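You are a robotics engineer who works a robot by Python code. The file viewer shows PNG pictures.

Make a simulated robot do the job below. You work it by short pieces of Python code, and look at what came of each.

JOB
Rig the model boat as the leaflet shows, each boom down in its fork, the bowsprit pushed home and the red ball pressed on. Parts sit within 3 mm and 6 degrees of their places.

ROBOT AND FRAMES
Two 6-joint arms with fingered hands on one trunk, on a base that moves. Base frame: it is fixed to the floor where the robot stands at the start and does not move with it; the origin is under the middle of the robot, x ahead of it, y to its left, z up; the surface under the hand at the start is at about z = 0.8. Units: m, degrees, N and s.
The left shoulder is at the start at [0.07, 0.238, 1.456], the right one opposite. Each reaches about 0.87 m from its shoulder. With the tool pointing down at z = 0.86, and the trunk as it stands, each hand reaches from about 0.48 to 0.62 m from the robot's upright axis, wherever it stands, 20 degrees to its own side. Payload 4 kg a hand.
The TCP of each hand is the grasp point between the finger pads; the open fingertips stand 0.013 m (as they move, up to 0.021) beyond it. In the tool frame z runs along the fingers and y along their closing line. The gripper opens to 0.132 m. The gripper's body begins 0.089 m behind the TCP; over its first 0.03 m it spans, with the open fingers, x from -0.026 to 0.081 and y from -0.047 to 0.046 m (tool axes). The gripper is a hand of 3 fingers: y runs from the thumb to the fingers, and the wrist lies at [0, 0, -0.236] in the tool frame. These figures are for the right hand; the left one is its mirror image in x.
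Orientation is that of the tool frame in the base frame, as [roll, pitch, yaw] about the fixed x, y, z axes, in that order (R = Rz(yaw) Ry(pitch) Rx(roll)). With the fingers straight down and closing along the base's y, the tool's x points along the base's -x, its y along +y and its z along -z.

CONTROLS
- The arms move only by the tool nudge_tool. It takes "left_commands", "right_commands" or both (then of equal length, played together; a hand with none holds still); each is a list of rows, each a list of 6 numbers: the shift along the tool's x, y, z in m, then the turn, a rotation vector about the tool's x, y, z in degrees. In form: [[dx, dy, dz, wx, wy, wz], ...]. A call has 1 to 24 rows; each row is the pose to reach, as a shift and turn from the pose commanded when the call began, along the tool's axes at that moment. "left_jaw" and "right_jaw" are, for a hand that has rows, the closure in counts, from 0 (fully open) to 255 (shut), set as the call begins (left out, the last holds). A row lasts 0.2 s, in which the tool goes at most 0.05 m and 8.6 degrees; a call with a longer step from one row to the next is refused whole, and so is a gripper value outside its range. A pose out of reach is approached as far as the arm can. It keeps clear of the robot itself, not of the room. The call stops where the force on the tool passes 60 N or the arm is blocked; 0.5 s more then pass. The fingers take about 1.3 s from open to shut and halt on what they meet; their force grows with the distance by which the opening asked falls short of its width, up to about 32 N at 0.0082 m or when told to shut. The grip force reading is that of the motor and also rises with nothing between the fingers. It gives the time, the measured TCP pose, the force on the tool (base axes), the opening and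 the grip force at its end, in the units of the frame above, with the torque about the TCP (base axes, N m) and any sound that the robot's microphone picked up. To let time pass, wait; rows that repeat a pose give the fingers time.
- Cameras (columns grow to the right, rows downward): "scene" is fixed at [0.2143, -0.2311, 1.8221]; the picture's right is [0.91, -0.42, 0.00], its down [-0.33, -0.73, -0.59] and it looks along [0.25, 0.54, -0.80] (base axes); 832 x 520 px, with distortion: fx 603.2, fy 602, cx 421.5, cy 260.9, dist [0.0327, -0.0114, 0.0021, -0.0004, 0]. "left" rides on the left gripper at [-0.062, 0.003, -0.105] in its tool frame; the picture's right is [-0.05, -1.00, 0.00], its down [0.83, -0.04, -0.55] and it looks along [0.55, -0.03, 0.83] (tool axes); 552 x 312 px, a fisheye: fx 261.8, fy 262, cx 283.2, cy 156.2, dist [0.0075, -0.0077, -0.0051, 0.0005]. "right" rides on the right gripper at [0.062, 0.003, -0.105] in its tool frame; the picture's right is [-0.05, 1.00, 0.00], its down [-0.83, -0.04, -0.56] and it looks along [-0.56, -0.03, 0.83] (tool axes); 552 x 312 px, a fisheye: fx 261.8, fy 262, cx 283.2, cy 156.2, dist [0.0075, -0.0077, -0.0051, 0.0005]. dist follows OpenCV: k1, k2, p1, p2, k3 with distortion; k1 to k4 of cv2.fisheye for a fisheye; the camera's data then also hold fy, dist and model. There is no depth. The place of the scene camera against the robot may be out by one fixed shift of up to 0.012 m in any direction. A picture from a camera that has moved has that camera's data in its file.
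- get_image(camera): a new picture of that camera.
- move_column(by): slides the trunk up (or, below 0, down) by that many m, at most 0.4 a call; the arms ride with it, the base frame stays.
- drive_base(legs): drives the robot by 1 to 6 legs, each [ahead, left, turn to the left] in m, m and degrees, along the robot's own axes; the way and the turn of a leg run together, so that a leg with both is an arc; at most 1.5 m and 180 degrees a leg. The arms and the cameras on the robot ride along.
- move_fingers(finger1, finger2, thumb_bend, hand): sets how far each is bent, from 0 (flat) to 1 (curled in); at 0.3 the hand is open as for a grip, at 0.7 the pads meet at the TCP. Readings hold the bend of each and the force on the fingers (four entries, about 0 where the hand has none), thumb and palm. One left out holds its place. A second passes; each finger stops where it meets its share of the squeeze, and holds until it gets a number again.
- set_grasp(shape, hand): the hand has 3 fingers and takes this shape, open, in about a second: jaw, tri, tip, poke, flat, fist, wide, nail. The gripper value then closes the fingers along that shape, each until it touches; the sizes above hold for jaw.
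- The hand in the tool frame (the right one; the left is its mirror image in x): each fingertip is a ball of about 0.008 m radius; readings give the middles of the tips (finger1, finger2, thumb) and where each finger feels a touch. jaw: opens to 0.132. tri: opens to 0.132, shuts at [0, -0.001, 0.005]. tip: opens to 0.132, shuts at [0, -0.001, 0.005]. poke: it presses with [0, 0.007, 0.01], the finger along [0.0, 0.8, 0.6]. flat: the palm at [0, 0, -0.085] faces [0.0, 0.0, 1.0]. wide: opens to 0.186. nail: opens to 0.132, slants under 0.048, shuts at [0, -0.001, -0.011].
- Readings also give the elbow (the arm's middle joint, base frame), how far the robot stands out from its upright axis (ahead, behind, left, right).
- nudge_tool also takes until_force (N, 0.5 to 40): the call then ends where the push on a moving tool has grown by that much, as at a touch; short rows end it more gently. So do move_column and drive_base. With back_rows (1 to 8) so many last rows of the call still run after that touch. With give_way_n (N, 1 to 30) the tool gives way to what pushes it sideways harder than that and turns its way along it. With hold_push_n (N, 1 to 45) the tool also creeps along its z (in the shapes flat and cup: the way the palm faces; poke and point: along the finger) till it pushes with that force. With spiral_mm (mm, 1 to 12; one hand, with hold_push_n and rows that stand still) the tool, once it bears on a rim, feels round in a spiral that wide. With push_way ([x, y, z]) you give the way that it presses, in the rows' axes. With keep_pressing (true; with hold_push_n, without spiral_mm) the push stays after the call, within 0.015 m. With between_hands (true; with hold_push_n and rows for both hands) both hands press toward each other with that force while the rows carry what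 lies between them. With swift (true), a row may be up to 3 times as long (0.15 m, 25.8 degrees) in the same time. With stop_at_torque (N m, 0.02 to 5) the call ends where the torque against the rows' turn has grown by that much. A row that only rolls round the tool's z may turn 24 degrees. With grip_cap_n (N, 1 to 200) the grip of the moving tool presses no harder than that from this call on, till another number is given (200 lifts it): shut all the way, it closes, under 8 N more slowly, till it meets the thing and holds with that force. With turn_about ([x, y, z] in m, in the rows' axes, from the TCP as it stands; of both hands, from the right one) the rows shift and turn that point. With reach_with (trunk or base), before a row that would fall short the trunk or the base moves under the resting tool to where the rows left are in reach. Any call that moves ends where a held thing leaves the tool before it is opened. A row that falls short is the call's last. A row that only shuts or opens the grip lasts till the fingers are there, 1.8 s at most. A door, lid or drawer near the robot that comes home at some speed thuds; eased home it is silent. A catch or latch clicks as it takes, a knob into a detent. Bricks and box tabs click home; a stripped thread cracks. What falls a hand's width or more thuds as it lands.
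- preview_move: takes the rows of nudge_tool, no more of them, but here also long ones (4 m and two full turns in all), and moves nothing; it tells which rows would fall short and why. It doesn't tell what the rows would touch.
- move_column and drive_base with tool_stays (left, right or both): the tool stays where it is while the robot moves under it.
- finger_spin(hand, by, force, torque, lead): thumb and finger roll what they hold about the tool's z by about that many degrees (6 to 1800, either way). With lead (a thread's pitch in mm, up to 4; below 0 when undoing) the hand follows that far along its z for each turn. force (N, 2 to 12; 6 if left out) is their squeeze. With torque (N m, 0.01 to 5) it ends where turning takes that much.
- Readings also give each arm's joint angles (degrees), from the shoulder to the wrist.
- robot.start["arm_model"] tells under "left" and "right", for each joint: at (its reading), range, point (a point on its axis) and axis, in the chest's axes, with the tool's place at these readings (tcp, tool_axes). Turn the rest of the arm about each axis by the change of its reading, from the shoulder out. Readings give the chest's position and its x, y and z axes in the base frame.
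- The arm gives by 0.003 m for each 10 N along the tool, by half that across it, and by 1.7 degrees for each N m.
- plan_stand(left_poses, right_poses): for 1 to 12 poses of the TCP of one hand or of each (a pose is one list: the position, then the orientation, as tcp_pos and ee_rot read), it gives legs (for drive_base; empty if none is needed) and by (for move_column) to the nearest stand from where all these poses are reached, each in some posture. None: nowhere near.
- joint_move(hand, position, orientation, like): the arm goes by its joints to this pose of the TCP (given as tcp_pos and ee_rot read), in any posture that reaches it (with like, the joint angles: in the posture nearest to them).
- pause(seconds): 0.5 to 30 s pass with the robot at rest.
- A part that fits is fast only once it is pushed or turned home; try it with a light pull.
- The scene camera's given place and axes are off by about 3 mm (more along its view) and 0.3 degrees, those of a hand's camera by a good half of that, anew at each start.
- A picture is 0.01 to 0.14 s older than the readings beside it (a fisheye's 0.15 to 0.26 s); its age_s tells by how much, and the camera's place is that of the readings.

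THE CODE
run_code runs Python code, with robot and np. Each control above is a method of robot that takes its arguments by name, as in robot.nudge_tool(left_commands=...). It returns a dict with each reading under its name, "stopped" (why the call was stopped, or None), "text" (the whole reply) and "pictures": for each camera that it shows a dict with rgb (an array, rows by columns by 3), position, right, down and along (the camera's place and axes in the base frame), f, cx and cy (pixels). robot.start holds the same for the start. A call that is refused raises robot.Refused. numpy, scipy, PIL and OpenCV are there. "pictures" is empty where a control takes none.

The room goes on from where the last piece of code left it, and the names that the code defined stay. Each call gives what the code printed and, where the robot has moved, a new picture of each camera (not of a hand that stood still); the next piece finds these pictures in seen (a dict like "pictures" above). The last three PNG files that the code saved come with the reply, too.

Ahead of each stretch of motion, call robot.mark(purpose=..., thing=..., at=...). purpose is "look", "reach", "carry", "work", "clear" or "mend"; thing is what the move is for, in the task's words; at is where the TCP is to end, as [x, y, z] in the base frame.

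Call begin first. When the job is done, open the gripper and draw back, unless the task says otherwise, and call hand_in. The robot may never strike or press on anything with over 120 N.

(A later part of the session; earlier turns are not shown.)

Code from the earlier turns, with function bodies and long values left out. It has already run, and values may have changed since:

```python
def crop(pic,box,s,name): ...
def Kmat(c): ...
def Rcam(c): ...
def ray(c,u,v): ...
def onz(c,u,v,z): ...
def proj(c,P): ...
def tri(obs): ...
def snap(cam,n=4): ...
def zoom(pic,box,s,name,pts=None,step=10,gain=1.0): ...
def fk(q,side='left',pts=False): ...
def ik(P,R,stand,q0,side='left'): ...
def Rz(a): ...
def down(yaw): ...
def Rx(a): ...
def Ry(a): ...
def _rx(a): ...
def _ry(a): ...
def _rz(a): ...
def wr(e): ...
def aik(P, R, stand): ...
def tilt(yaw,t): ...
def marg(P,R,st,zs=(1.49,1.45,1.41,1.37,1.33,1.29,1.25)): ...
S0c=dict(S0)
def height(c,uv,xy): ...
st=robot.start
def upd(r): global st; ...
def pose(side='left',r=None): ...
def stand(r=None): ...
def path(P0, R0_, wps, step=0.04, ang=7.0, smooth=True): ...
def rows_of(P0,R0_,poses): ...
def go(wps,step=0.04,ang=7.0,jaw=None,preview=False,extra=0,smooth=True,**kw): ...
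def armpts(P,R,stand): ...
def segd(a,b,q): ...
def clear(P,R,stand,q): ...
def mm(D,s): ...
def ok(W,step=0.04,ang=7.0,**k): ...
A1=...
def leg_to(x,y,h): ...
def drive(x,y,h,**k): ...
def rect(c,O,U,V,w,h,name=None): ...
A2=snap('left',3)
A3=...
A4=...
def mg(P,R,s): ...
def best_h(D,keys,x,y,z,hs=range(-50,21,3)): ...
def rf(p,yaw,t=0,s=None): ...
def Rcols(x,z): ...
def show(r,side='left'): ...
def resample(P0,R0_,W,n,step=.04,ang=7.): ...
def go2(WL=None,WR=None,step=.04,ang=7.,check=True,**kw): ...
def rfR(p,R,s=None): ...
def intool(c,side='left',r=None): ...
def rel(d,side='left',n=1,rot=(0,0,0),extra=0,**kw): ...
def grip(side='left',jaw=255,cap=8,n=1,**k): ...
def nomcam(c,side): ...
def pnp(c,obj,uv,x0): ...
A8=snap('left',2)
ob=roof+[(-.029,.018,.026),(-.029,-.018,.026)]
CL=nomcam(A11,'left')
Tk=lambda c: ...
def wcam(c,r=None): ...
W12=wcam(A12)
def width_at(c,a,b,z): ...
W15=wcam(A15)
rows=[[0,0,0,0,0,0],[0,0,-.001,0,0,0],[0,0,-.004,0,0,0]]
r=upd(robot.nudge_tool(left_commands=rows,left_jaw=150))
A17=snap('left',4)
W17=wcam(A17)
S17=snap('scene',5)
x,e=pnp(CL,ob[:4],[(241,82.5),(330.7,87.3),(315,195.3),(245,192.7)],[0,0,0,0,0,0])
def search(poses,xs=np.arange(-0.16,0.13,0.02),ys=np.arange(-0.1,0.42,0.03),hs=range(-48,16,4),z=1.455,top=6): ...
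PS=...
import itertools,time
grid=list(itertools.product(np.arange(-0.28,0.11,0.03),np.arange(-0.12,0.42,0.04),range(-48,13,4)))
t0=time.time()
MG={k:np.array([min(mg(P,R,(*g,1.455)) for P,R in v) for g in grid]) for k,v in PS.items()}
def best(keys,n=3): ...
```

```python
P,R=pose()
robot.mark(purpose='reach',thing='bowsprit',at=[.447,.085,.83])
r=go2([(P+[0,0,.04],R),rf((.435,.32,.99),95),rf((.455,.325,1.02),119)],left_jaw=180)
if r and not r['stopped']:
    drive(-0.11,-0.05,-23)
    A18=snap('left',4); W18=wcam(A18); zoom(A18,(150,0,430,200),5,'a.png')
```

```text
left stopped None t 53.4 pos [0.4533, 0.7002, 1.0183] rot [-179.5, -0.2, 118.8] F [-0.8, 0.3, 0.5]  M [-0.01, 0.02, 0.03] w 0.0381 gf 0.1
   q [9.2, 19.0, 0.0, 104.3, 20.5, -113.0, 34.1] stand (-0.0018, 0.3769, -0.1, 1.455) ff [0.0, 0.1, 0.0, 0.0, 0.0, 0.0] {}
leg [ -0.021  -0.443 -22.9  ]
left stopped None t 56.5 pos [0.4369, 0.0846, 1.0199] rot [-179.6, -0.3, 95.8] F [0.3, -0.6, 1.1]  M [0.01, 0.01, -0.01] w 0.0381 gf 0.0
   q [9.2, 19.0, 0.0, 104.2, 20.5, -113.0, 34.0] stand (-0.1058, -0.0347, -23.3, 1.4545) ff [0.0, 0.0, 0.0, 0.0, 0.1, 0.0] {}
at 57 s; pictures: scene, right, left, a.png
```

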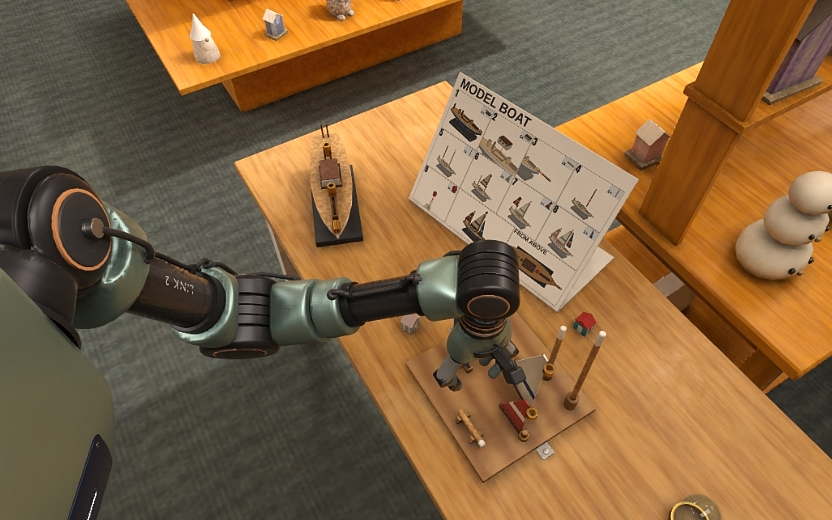

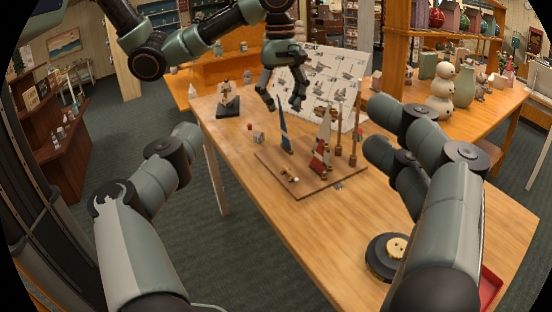

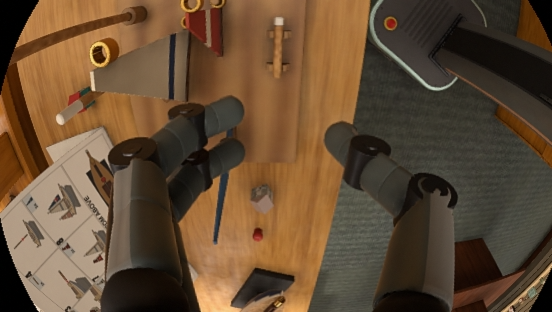

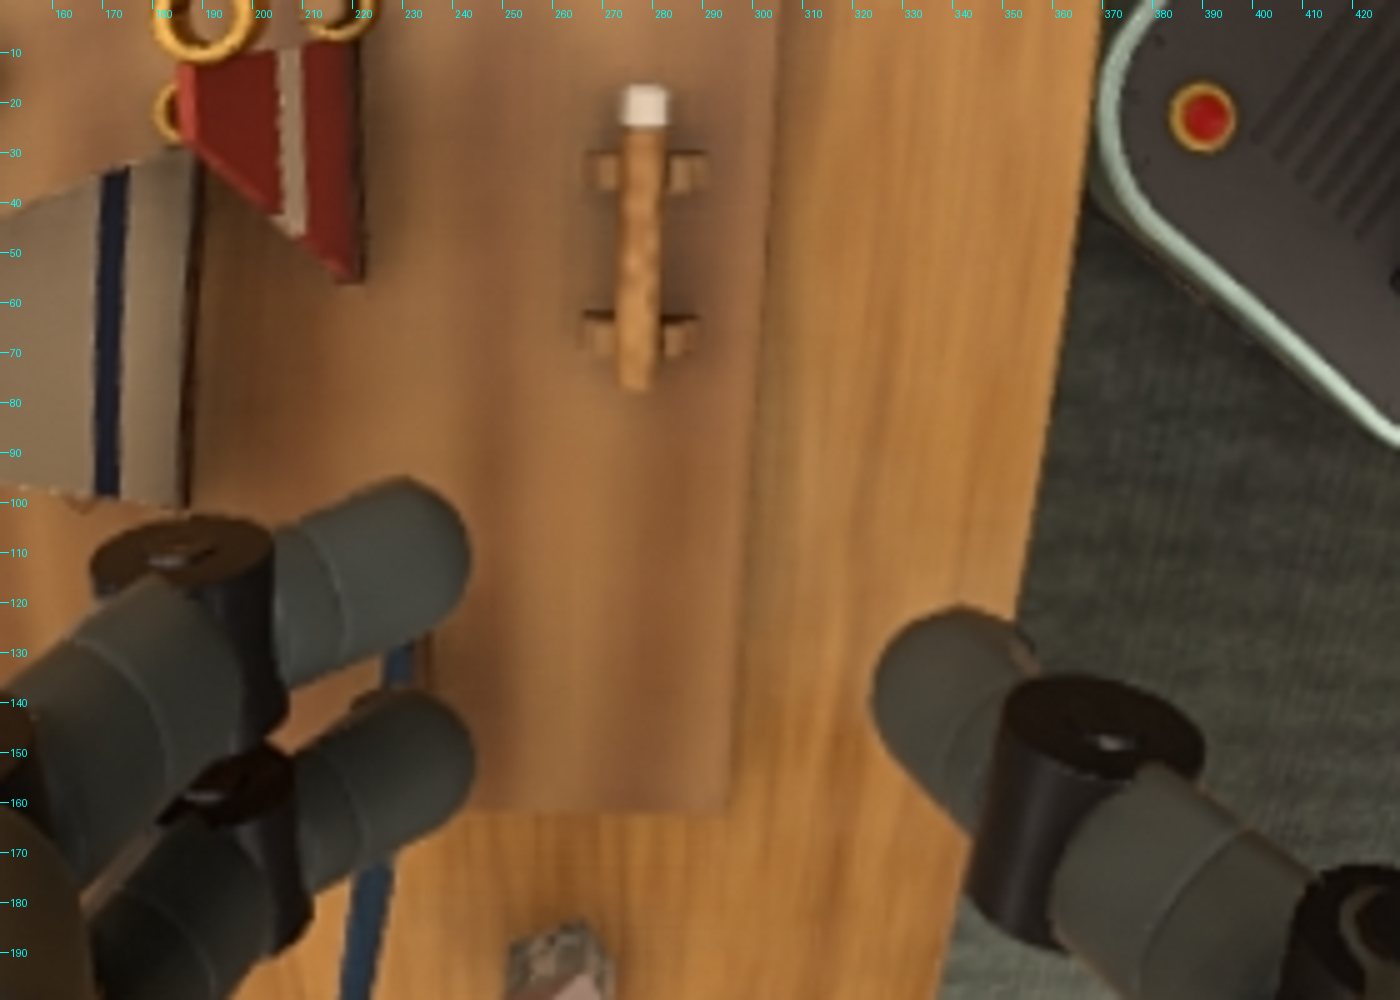

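```python
def onplane(c,uv,n,d):
    r_=ray(c,*uv);o=np.array(c['position']);n=np.array(n,float); return o+r_*(d-o@n)/(r_@n)
for uv in((186,112),(168,112),(133,150),(112,158),(110,230),(105,300)): print(uv,onplane(CL,uv,(1,0,0),-.021),onplane(CL,uv,(1,0,0),-.012))
for uv in((370,146),(430,188),(455,190),(455,250)): print('thumb',uv,onplane(CL,uv,(1,0,0),-.010),onplane(CL,uv,(1,0,0),0))
for n,uv in dict(tip=(278.5,17),end=(276.5,77.5),c1a=(278.5,30),c1b=(278.5,38),c2a=(277,63.5),c2b=(277,71),l=(266.5,34),r=(290.5,34),wl=(273.5,50),wr=(281.8,50)).items(): print(n,onz(W18,*uv,.824))
print(tri([(W18,278.5,20.5),(A3,508,166.5),(A2,508,144)]),tri([(W18,276.5,76),(A3,495,207),(A2,502.5,181)]))
print('redhead',tri([(W18,187,27.5),(A3,512.5,261.5),(A2,489,177.5)]),'clew',tri([(W18,220.5,55.5),(A4,468.5,248),(A2,463.5,166.5)]))
zoom(A18,(0,0,240,140),6,'a.png')
```

```text
(186, 112) [-0.021   0.0392 -0.0154] [-0.012   0.047   0.0042]
(168, 112) [-0.021   0.0469 -0.0155] [-0.012   0.0565  0.0041]
(133, 150) [-0.021   0.0481 -0.0434] [-0.012   0.0579 -0.0299]
(112, 158) [-0.021   0.0535 -0.0483] [-0.012   0.0645 -0.0359]
(110, 230) [-0.021   0.0388 -0.0746] [-0.012   0.0465 -0.068 ]
(105, 300) [-0.021   0.0325 -0.0905] [-0.012   0.0389 -0.0874]
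thumb (370, 146) [-0.01   -0.0344 -0.0161] [ 0.     -0.0418  0.0009]
thumb (430, 188) [-0.01   -0.0505 -0.0424] [-0.     -0.061  -0.0304]
thumb (455, 190) [-0.01   -0.0617 -0.0436] [ 0.     -0.0744 -0.0319]
thumb (455, 250) [-0.01   -0.0469 -0.0697] [ 0.     -0.0567 -0.063 ]
tip [0.4481 0.0423 0.824 ]
end [0.4398 0.1135 0.824 ]
c1a [0.4459 0.0571 0.824 ]
c1b [0.4445 0.0662 0.824 ]
c2a [0.4417 0.0964 0.824 ]
c2b [0.4404 0.1054 0.824 ]
l [0.4584 0.0635 0.824 ]
r [0.432  0.0596 0.824 ]
wl [0.448 0.081 0.824]
wr [0.4387 0.0796 0.824 ]
(array([0.4488, 0.0483, 0.8207]), [array([-1.4,  1.3]), array([ 0.4, -0.8]), array([ 0.6, -0.5])]) (array([0.4404, 0.1136, 0.8194]), [array([-0.5,  0.4]), array([ 0.6, -0.7]), array([-0.2,  0.1])])
redhead (array([0.518 , 0.0511, 0.922 ]), [array([-1. ,  0.7]), array([ 0.5, -1. ]), array([0.2, 0.1])]) clew (array([0.5133, 0.099 , 0.8105]), [array([-1.9,  0.6]), array([ 0.1, -1.8]), array([1.1, 0.4])])
at 57 s; pictures: a.png
```

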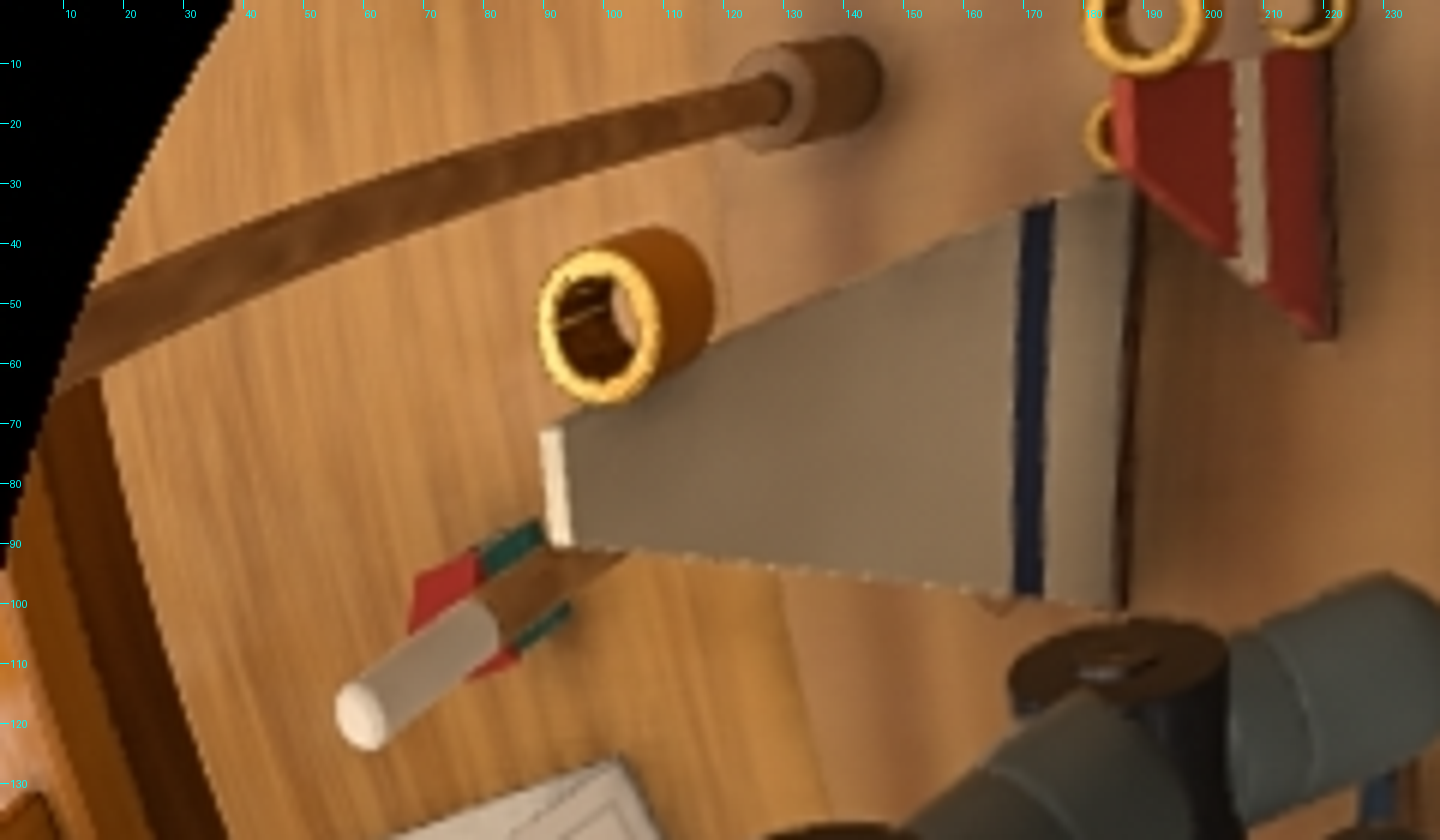

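```python
robot.mark(purpose='reach',thing='bowsprit',at=[.443,.081,.83])
r=go2([((.4425,.083,.94),down(96.6)),((.4425,.083,.868),down(96.6))],step=.035)
A19=snap('left',4); W19=wcam(A19); zoom(A19,(225,20,345,160),8,'a.png',step=5)
zoom(A4,(495,185,552,260),14,'b.png',step=5,gain=1.5)
zoom(A8,(460,25,505,65),20,'c.png',step=5,gain=1.5)
```

```text
left stopped None t 58.1 pos [0.4432, 0.0842, 0.8684] rot [180.0, 0.0, 96.3] F [0.3, 0.4, -0.7]  M [-0.01, 0.0, 0.0] w 0.0381 gf 0.1
   q [7.5, 12.9, 0.0, 79.7, 12.8, -87.4, 27.3] stand (-0.1058, -0.0347, -23.3, 1.4542) ff [0.1, 0.1, 0.0, 0.1, 0.0, 0.0] {}
at 58 s; pictures: scene, right, left, a.png, b.png, c.png
```

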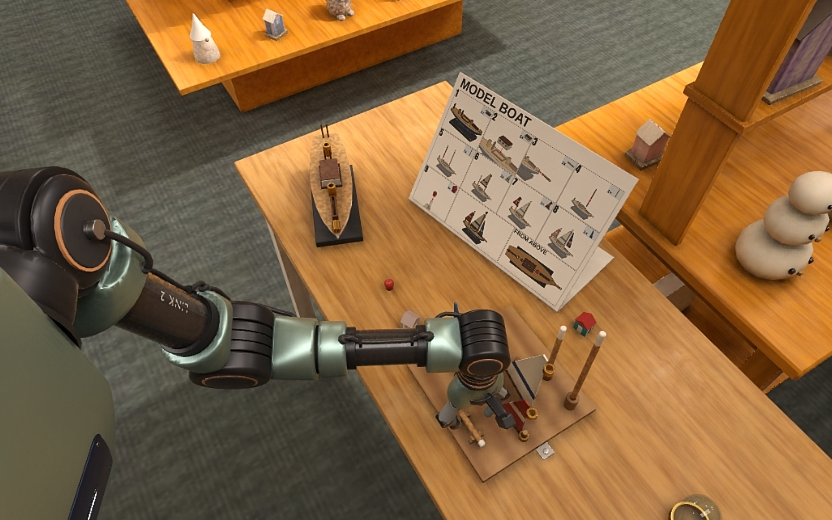

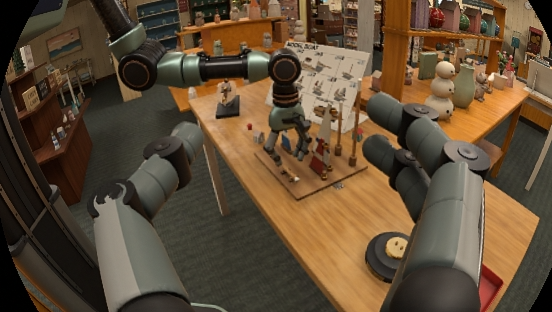

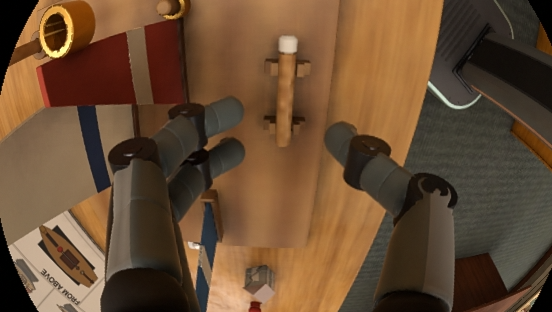

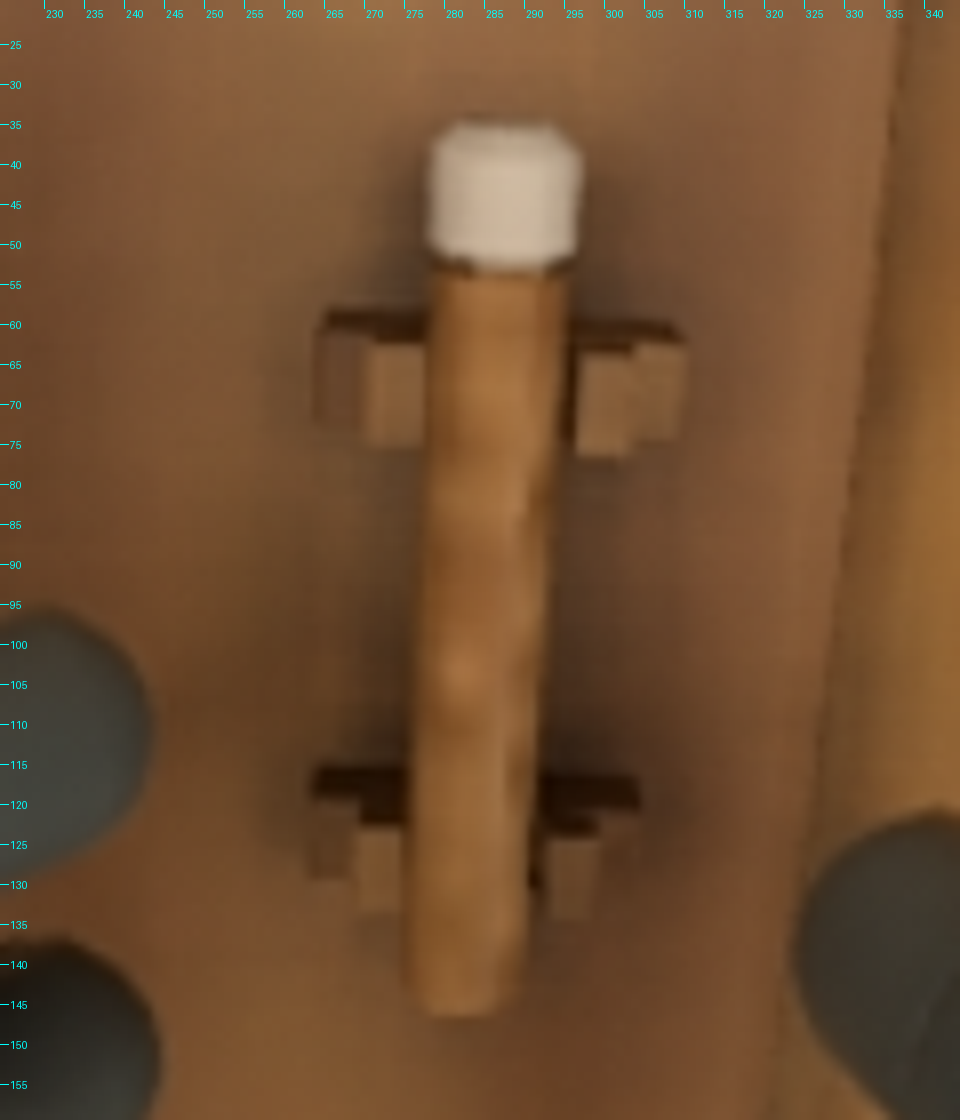

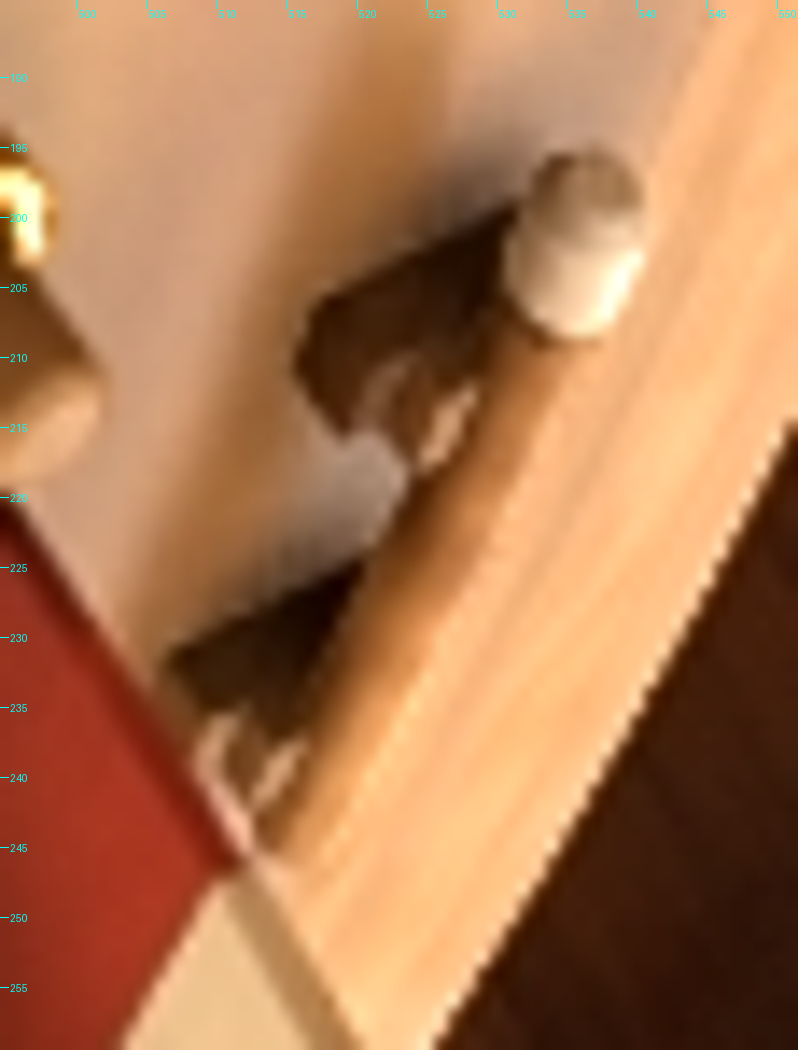

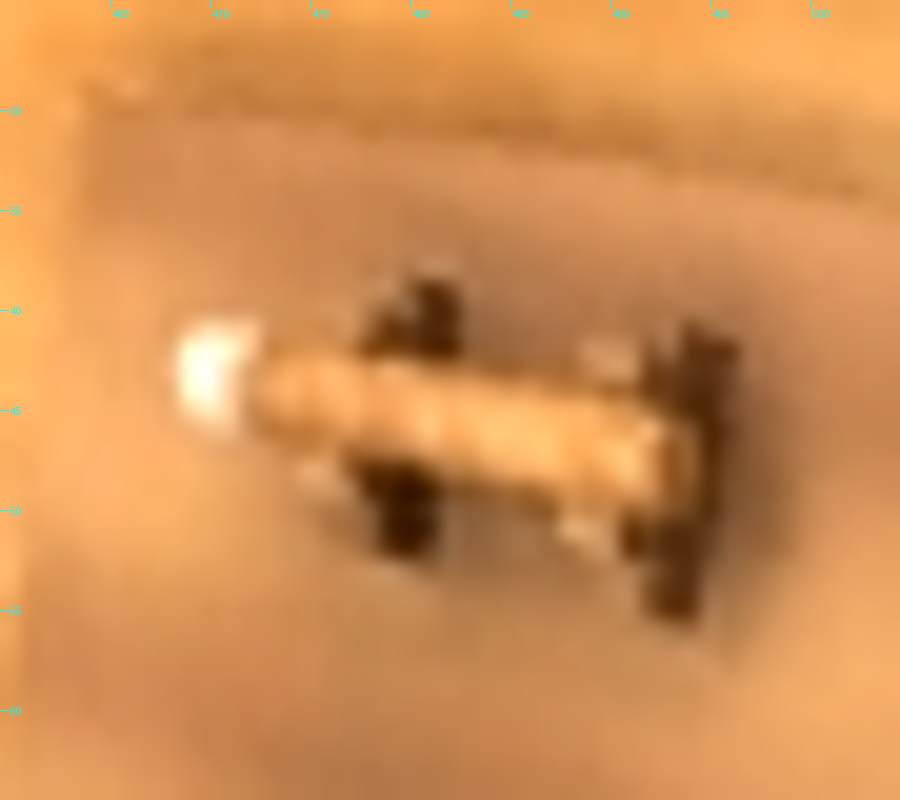

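```python
print(tri([(W19,287,43.5),(W18,278.5,20.5),(A3,508,166.5),(A2,508,144),(A4,535.7,202.3)]))
print('prong',tri([(W19,273.5,128.3),(W18,270.5,67.5),(A4,514.5,239.5)]))
for z in(.808,.812,.816,.82,.824):
    a,b=onz(W19,287.3,35,z),onz(W19,282,146,z); c,d=onz(W18,278.5,16.6,z),onz(W18,276.5,77.5,z)
    print(z,np.linalg.norm(a-b).round(4),np.linalg.norm(c-d).round(4),a,b,c,d, 'w',width_at(W19,(276.7,100),(292.7,100.7),z).round(4),width_at(W19,(278,44),(297,45),z).round(4))
# board: far near-side corner and far edge
zoom(A19,(190,170,350,312),7,'a.png')
zoom(A18,(190,130,350,312),6,'b.png')
```

```text
(array([0.4486, 0.0481, 0.8204]), [array([-1.8,  1.8]), array([-1.2,  1.2]), array([ 0.4, -1.1]), array([ 0.7, -0.6]), array([ 0.6, -0.6])])
prong (array([0.4481, 0.1038, 0.8195]), [array([-1.5,  0.5]), array([0.3, 0.3]), array([ 0.5, -0.7])])
0.808 0.0799 0.076 [0.448  0.0434 0.808 ] [0.4383 0.1228 0.808 ] [0.4482 0.0428 0.808 ] [0.4394 0.1183 0.808 ] w 0.0107 0.0118
0.812 0.078 0.075 [0.4482 0.043  0.812 ] [0.4387 0.1204 0.812 ] [0.4482 0.0426 0.812 ] [0.4395 0.1171 0.812 ] w 0.0105 0.0115
0.816 0.076 0.0741 [0.4483 0.0425 0.816 ] [0.4391 0.1179 0.816 ] [0.4482 0.0423 0.816 ] [0.4396 0.1159 0.816 ] w 0.0102 0.0112
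0.82 0.0741 0.0731 [0.4484 0.042  0.82  ] [0.4395 0.1155 0.82  ] [0.4482 0.0421 0.82  ] [0.4397 0.1147 0.82  ] w 0.01 0.0109
0.824 0.0722 0.0721 [0.4486 0.0415 0.824 ] [0.4398 0.1131 0.824 ] [0.4482 0.0418 0.824 ] [0.4398 0.1135 0.824 ] w 0.0097 0.0106
at 58 s; pictures: a.png, b.png
```

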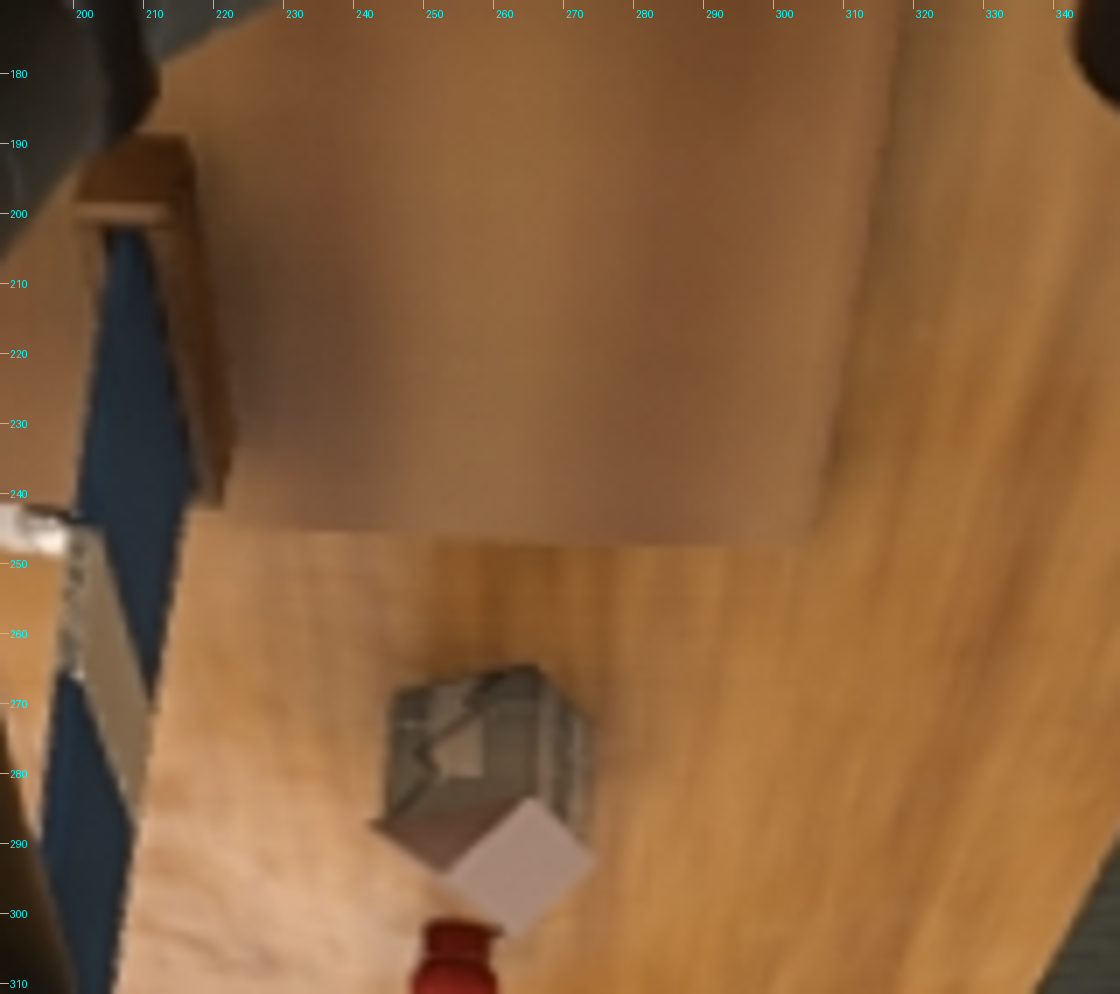

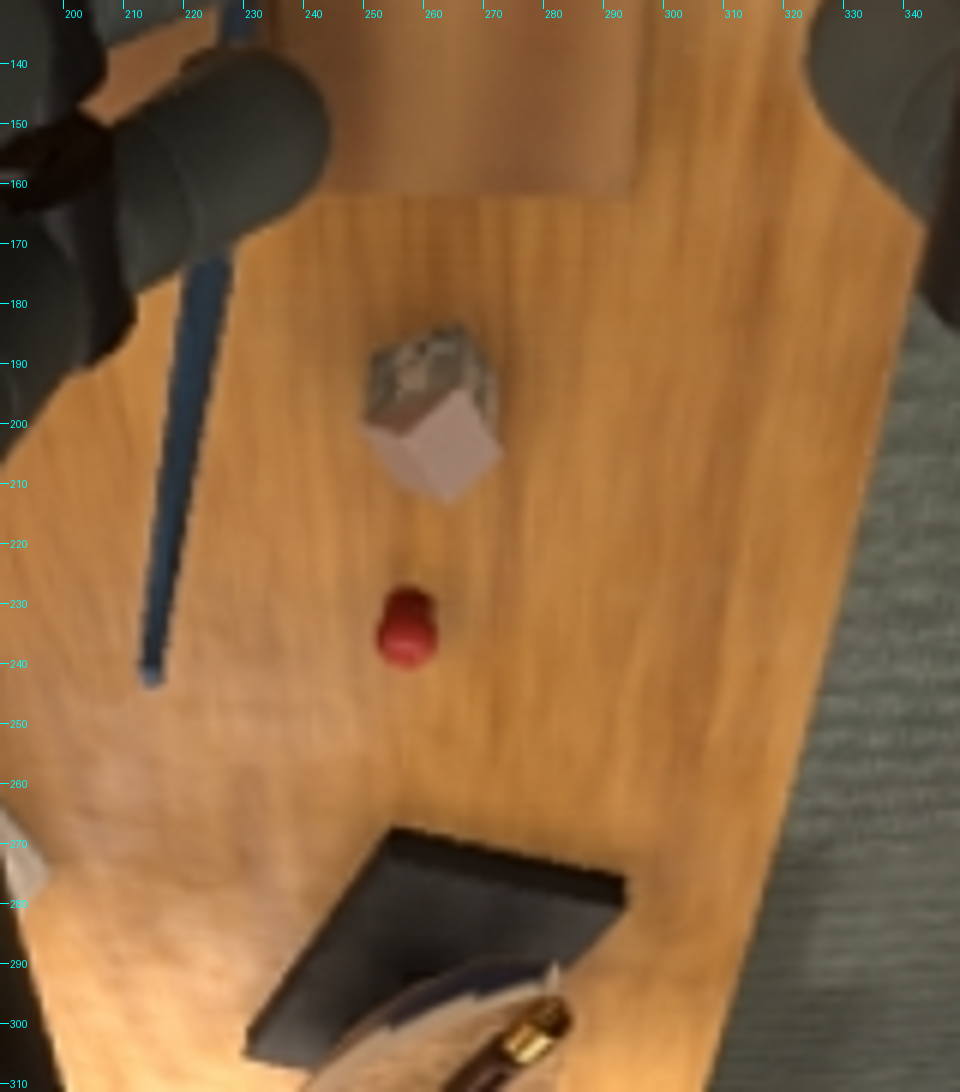

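```python
print('board',tri([(W19,306,247.3),(W18,294.5,162.3),(A1,433.3,93.7)]),'cradle',onz(W19,286,76,.821),onz(W19,283,123.3,.821))
pin=np.array([.4444,.0755,.820]); Rg=down(65); Pg=pin-Rg@[.006,-.0005,.0045]; print(Pg)
robot.mark(purpose='reach',thing='bowsprit',at=list(map(float,Pg)))
r=go2([(Pg+[0,.002,.028],down(72)),(Pg+[0,0,.013],Rg)],step=.02,left_jaw=150)
A20=snap('left',4); W20=wcam(A20); 
P,R=pose(); print(st['left_fingertips'],st['left_bend'])
pts=[proj(W20,p_) for p_ in([.4484,.0425,.82],[.4398,.1128,.82],pin)]
zoom(A20,(190,40,390,200),6,'a.png',pts=pts)
```

```text
board (array([0.3944, 0.2446, 0.804 ]), [array([-1.5, -0.5]), array([-0.2,  0.1]), array([1.3, 0.4])]) cradle [0.4451 0.0664 0.821 ] [0.4417 0.0979 0.821 ]
[0.4423 0.0699 0.8245]
left stopped None t 59.5 pos [0.4431, 0.0688, 0.8374] rot [-180.0, 0.1, 65.3] F [0.7, 0.5, 0.4]  M [0.02, 0.01, 0.0] w 0.053 gf 0.0
   q [9.7, 9.7, 0.0, 71.8, 9.8, -81.7, -4.6] stand (-0.1058, -0.0347, -23.3, 1.4542) ff [0.0, 0.0, 0.1, 0.1, 0.1, 0.0] {}
[[-0.0117, 0.0337, 0.0061], [0.0119, 0.0345, 0.005], [0.0002, -0.0361, 0.0038]] [0.54, 0.54, 0.54]
at 60 s; pictures: scene, right, left, a.png
```

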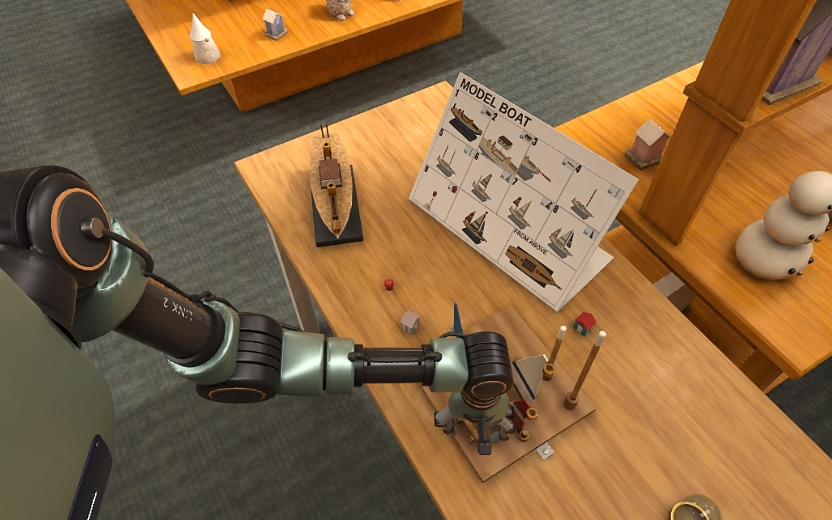

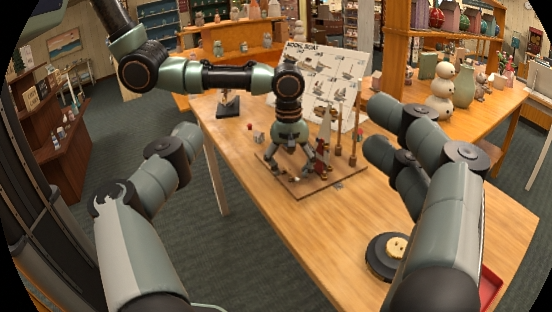

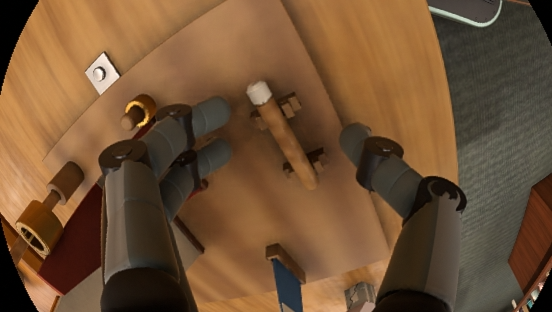

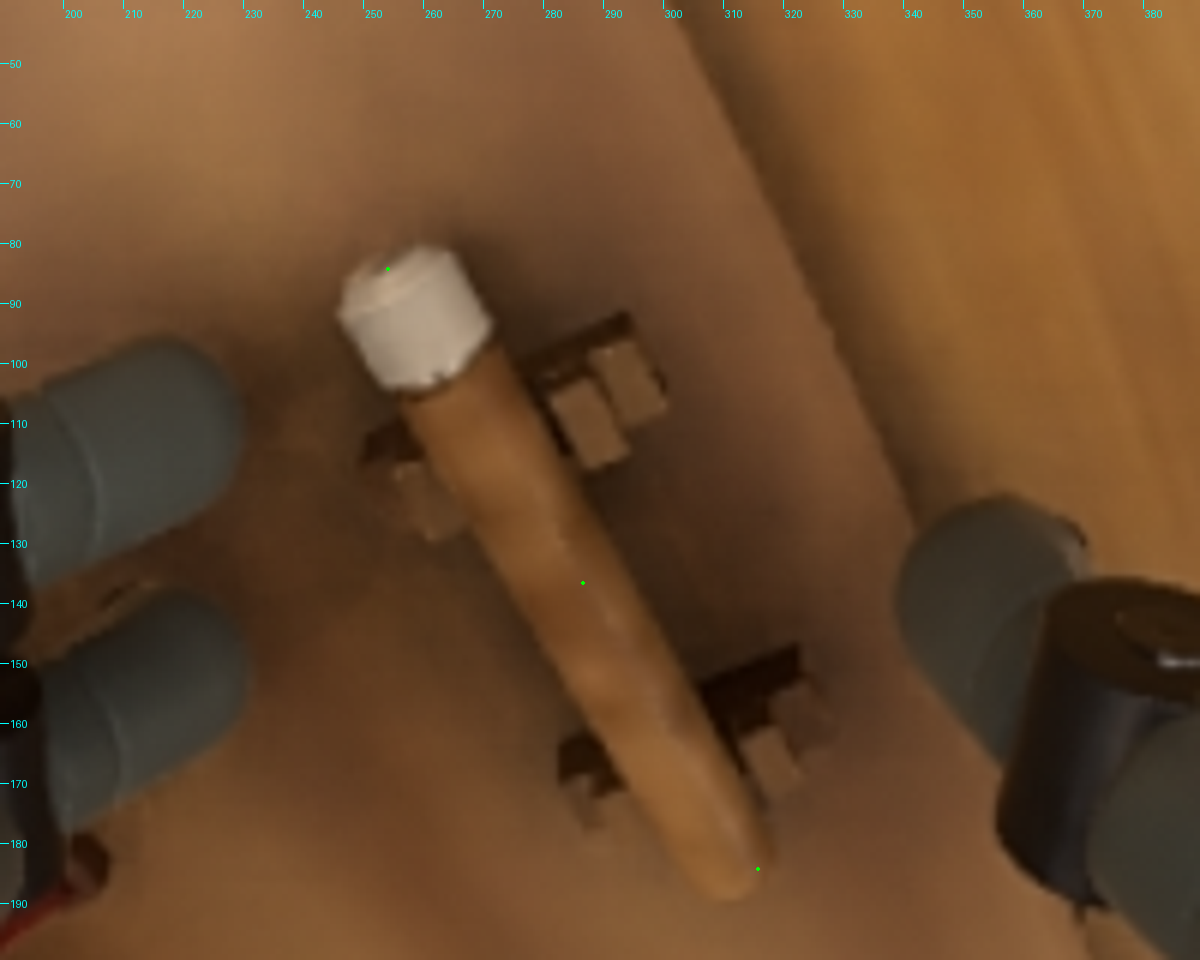

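```python
p19=[(296.5,63.5),(303.7,63.7),(303.3,76.7),(296.3,76.5),(293,124.3),(299.3,124.5),(298.5,134.5),(292.3,134.5)]
p20=[(281,105.3),(288.3,102),(294.5,115),(287,118.3),(312.8,163),(319,160.5),(323.3,169.5),(317,172)]
for a,b in zip(p19,p20): print(tri([(W19,*a),(W20,*b)]))
for z in(.012,.016,.02,.024):
    q=np.array([onz(CL,*b,z) for b in p20]); print(z,'spacing',np.linalg.norm(q[:4].mean(0)-q[4:].mean(0)).round(4),'rod w',width_at(CL,(274.3,135.5),(291.3,127),z).round(4),'tip',onz(CL,254,86,z),'mid',onz(CL,282.8,131.3,z),'far',onz(CL,305,172.5,z))
for z in(.818,.821,.824):
    print(z,[np.linalg.norm(np.mean([onz(c,*b,z) for b in pp[:4]],0)-np.mean([onz(c,*b,z) for b in pp[4:]],0)).round(4) for c,pp in((W19,p19),(W20,p20))], np.linalg.norm(onz(W18,285,34.3,z)-onz(W18,283.7,67.7,z)).round(4))
b0=onz(W20,322.5,147,.808); print(b0,height(W20,(323.5,152.5),b0[:2]))
b0=onz(W19,303.8,116.5,.808); print(b0,height(W19,(304.3,120.7),b0[:2]))
print('screw',tri([(W20,99,73.5),(A4,469,162.5),(A3,438.5,126)]))
```

```text
(array([0.4404, 0.0577, 0.8202]), [array([-0.1, -0.3]), array([0.3, 0.2])])
(array([0.4362, 0.0569, 0.8212]), [array([-0.1, -0.1]), array([0.1, 0.1])])
(array([0.4354, 0.064 , 0.8235]), [array([-0.3, -0.7]), array([0.7, 0.5])])
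(array([0.4395, 0.0645, 0.8233]), [array([-0.4, -0.9]), array([0.8, 0.7])])
(array([0.4359, 0.096 , 0.8226]), [array([-0.6, -1.2]), array([1.2, 0.9])])
(array([0.4321, 0.095 , 0.8235]), [array([-0.6, -1.2]), array([1.2, 0.9])])
(array([0.4314, 0.1018, 0.8239]), [array([-0.8, -1.5]), array([1.6, 1.1])])
(array([0.4353, 0.1027, 0.8233]), [array([-0.9, -1.6]), array([1.7, 1.2])])
0.012 spacing 0.0374 rod w 0.0098 tip [-0.0226  0.0154  0.012 ] mid [0.0006 0.0007 0.012 ] far [ 0.0259 -0.013   0.012 ]
0.016 spacing 0.0387 rod w 0.0102 tip [-0.0213  0.0157  0.016 ] mid [0.0028 0.0006 0.016 ] far [ 0.0289 -0.0136  0.016 ]
0.02 spacing 0.04 rod w 0.0105 tip [-0.02    0.0161  0.02  ] mid [0.0049 0.0005 0.02  ] far [ 0.0319 -0.0142  0.02  ]
0.024 spacing 0.0412 rod w 0.0109 tip [-0.0186  0.0165  0.024 ] mid [0.0071 0.0004 0.024 ] far [ 0.0349 -0.0148  0.024 ]
0.818 [np.float64(0.0407), np.float64(0.0397)] 0.0404
0.821 [np.float64(0.0399), np.float64(0.0388)] 0.04
0.824 [np.float64(0.0391), np.float64(0.0378)] 0.0397
[0.4291 0.0963 0.808 ] [0.4293 0.0963 0.8141]
[0.4273 0.0967 0.808 ] [0.4274 0.0967 0.8146]
screw (array([ 0.5436, -0.0026,  0.8012]), [array([-0.1,  4. ]), array([ 0.5, -1.4]), array([ 0.6, -1.5])])
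at 60 s; pictures: none, as the robot has not moved
```

```python
robot.mark(purpose='reach',thing='bowsprit',at=[.444,.071,.8235])
r=upd(robot.nudge_tool(left_commands=[[.003,.001,.006,0,0,3],[.003,.001,.014,0,0,3]],until_force=3,grip_cap_n=7)); show(r)
A21=snap('left',3); zoom(A21,(190,40,390,220),5,'a.png')
if not r['stopped']:
    r=upd(robot.move_fingers(finger2=0.72,thumb_bend=0.72,hand='left')); show(r); print(r['left_fingertips'],r['left_bend'])
    A22=snap('left',3); zoom(A22,(190,40,390,220),5,'b.png')
```

```text
left stopped stopped in row 2 (left hand): the force on the tool changed by as much as was asked; the commanded pose now lies on the row's line, as far along as the tool got t 60.9 pos [0.4445, 0.0715, 0.825] rot [-179.9, 0.1, 62.4] F [-0.3, 0.1, 0.9]  M [0.02, 0.04, -0.01] w 0.0534 gf 0.1
   q [10.6, 9.8, 0.0, 68.4, 9.8, -79.3, -7.9] stand (-0.1058, -0.0347, -23.3, 1.4542) ff [0.0, 0.2, 0.0, 0.1, 0.1, 0.1] {}
at 61 s; pictures: scene, right, left, a.png
```

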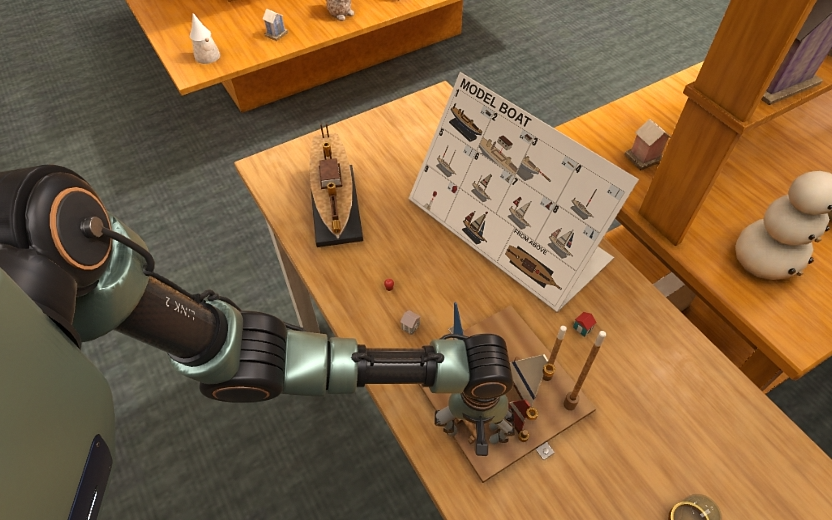

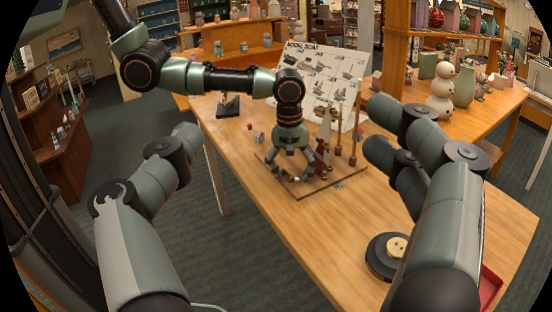

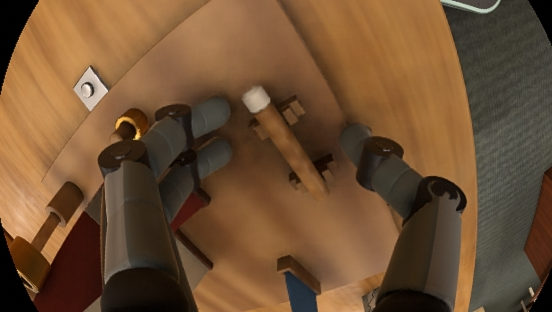

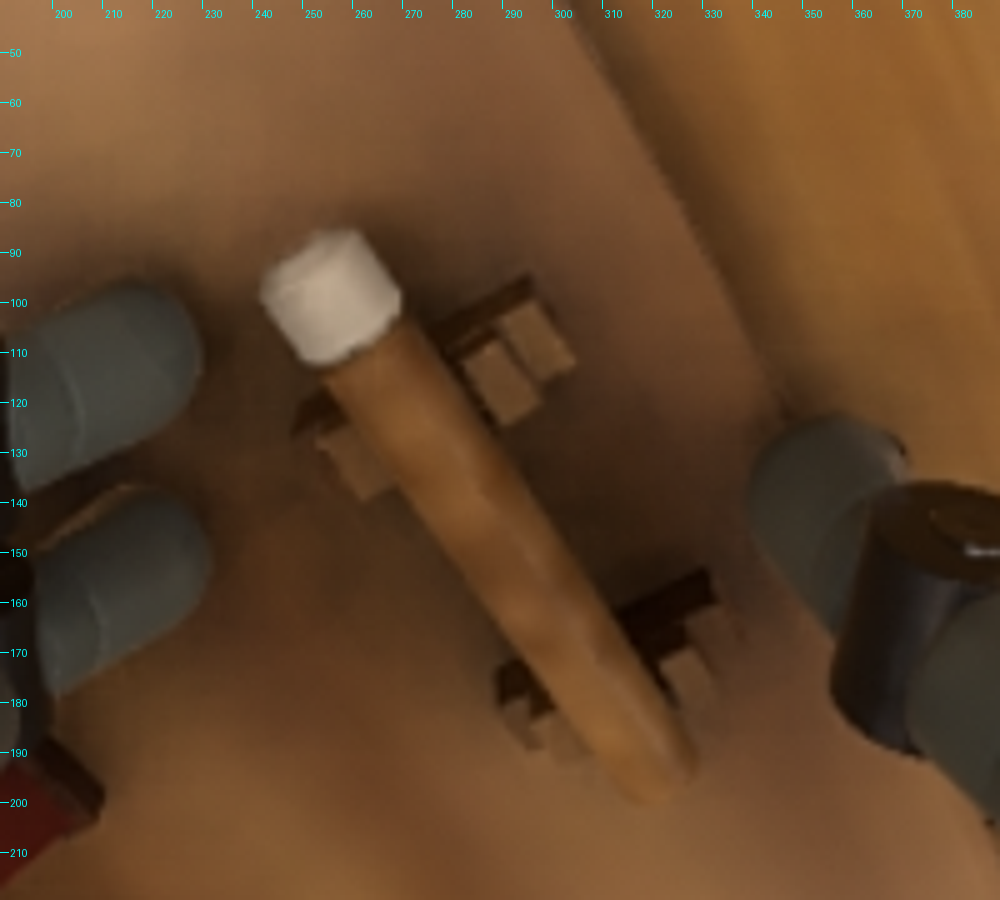

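```python
W21=wcam(A21)
for c in(W19,W20,W21): print(proj(c,[.5133,.099,.8105]),proj(c,[.518,.0511,.922]))
print(st['text'])
p21=[(281.7,112),(289.7,107.3),(298,119.5),(290,125),(321.3,172.5),(328,169),(333.5,178.5),(326.5,182)]
for z in(.002,.006,.01):
    q=np.array([onz(CL,*b,z) for b in p21]); print(z,'spacing',np.linalg.norm(q[:4].mean(0)-q[4:].mean(0)).round(4),'tip',onz(CL,250,92,z),'mid',onz(CL,283.5,140,z),'far',onz(CL,312,180,z))
S21=snap('scene',4); zoom(S21,(430,360,560,470),9,'a.png'); zoom(A21,(0,60,260,312),4.5,'b.png',gain=1.6)
```

```text
[181.3835 104.7058] [ 44.9826 107.079 ]
[205.1054 190.751 ] [ 63.1157 300.8332]
[204.9469 203.0207] [ 55.1165 331.2902]
time_s: 60.9
left_tcp_pos: [0.4445, 0.0715, 0.825]
left_ee_rot: [-179.9, 0.1, 62.4]
left_ft_force: [-0.3, 0.1, 0.9]
left_moment: [0.02, 0.04, -0.01]
left_width: 0.0534
left_finger_force: 0.1
left_shape: jaw
left_bend: [0.54, 0.54, 0.54]
left_finger forces: [0.0, 0.2, 0.0, 0.1, 0.1, 0.1]
left_fingertips: [[-0.012, 0.0352, 0.0048], [0.0119, 0.0345, 0.005], [0.0002, -0.0361, 0.0038]]
left_joint angles: [10.6, 9.8, 0.0, 68.4, 9.8, -79.3, -7.9]
left_elbow: [0.1543, 0.1707, 1.1515]
right_tcp_pos: [0.2708, -0.3274, 1.1818]
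right_ee_rot: [-92.0, -90.0, -21.0]
right_ft_force: [-0.5, 0.3, -0.9]
right_moment: [0.04, 0.0, 0.02]
right_width: 0.0801
right_finger_force: 0.0
right_shape: jaw
right_bend: [0.46, 0.46, 0.46]
right_finger forces: [0.0, 0.0, 0.1, 0.0, 0.0, 0.0]
right_fingertips: [[0.013, 0.0489, 0.0053], [-0.0114, 0.0477, 0.0049], [0.0002, -0.0482, 0.0042]]
right_joint angles: [8.0, 20.0, 0.0, 91.0, 110.0, -89.9, 8.8]
right_elbow: [-0.1106, -0.4124, 1.1598]
left joints allow a turn about the tool's z of: [160.0, -180.0]
trunk travel left (down, up): [-0.901, 0.039]
robot x, y, heading: [-0.1058, -0.0347, -23.3]
stands out: [0.532, 0.27, 0.356, 0.411]
chest position: [-0.1014, -0.0381, 1.4542]
chest axes: [[0.9193, -0.3936, -0.0023], [0.3936, 0.9193, 0.0001], [0.0021, -0.001, 1.0]]
stopped in row 2 (left hand): the force on the tool changed by as much as was asked; the commanded pose now lies on the row's line, as far along as the tool got
0.002 spacing 0.039 tip [-0.0232  0.0161  0.002 ] mid [-0.0001  0.0004  0.002 ] far [ 0.0231 -0.0158  0.002 ]
0.006 spacing 0.0405 tip [-0.0218  0.0165  0.006 ] mid [0.0022 0.0003 0.006 ] far [ 0.0263 -0.0165  0.006 ]
0.01 spacing 0.042 tip [-0.0203  0.017   0.01  ] mid [0.0045 0.0002 0.01  ] far [ 0.0295 -0.0172  0.01  ]
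at 61 s; pictures: a.png, b.png
```

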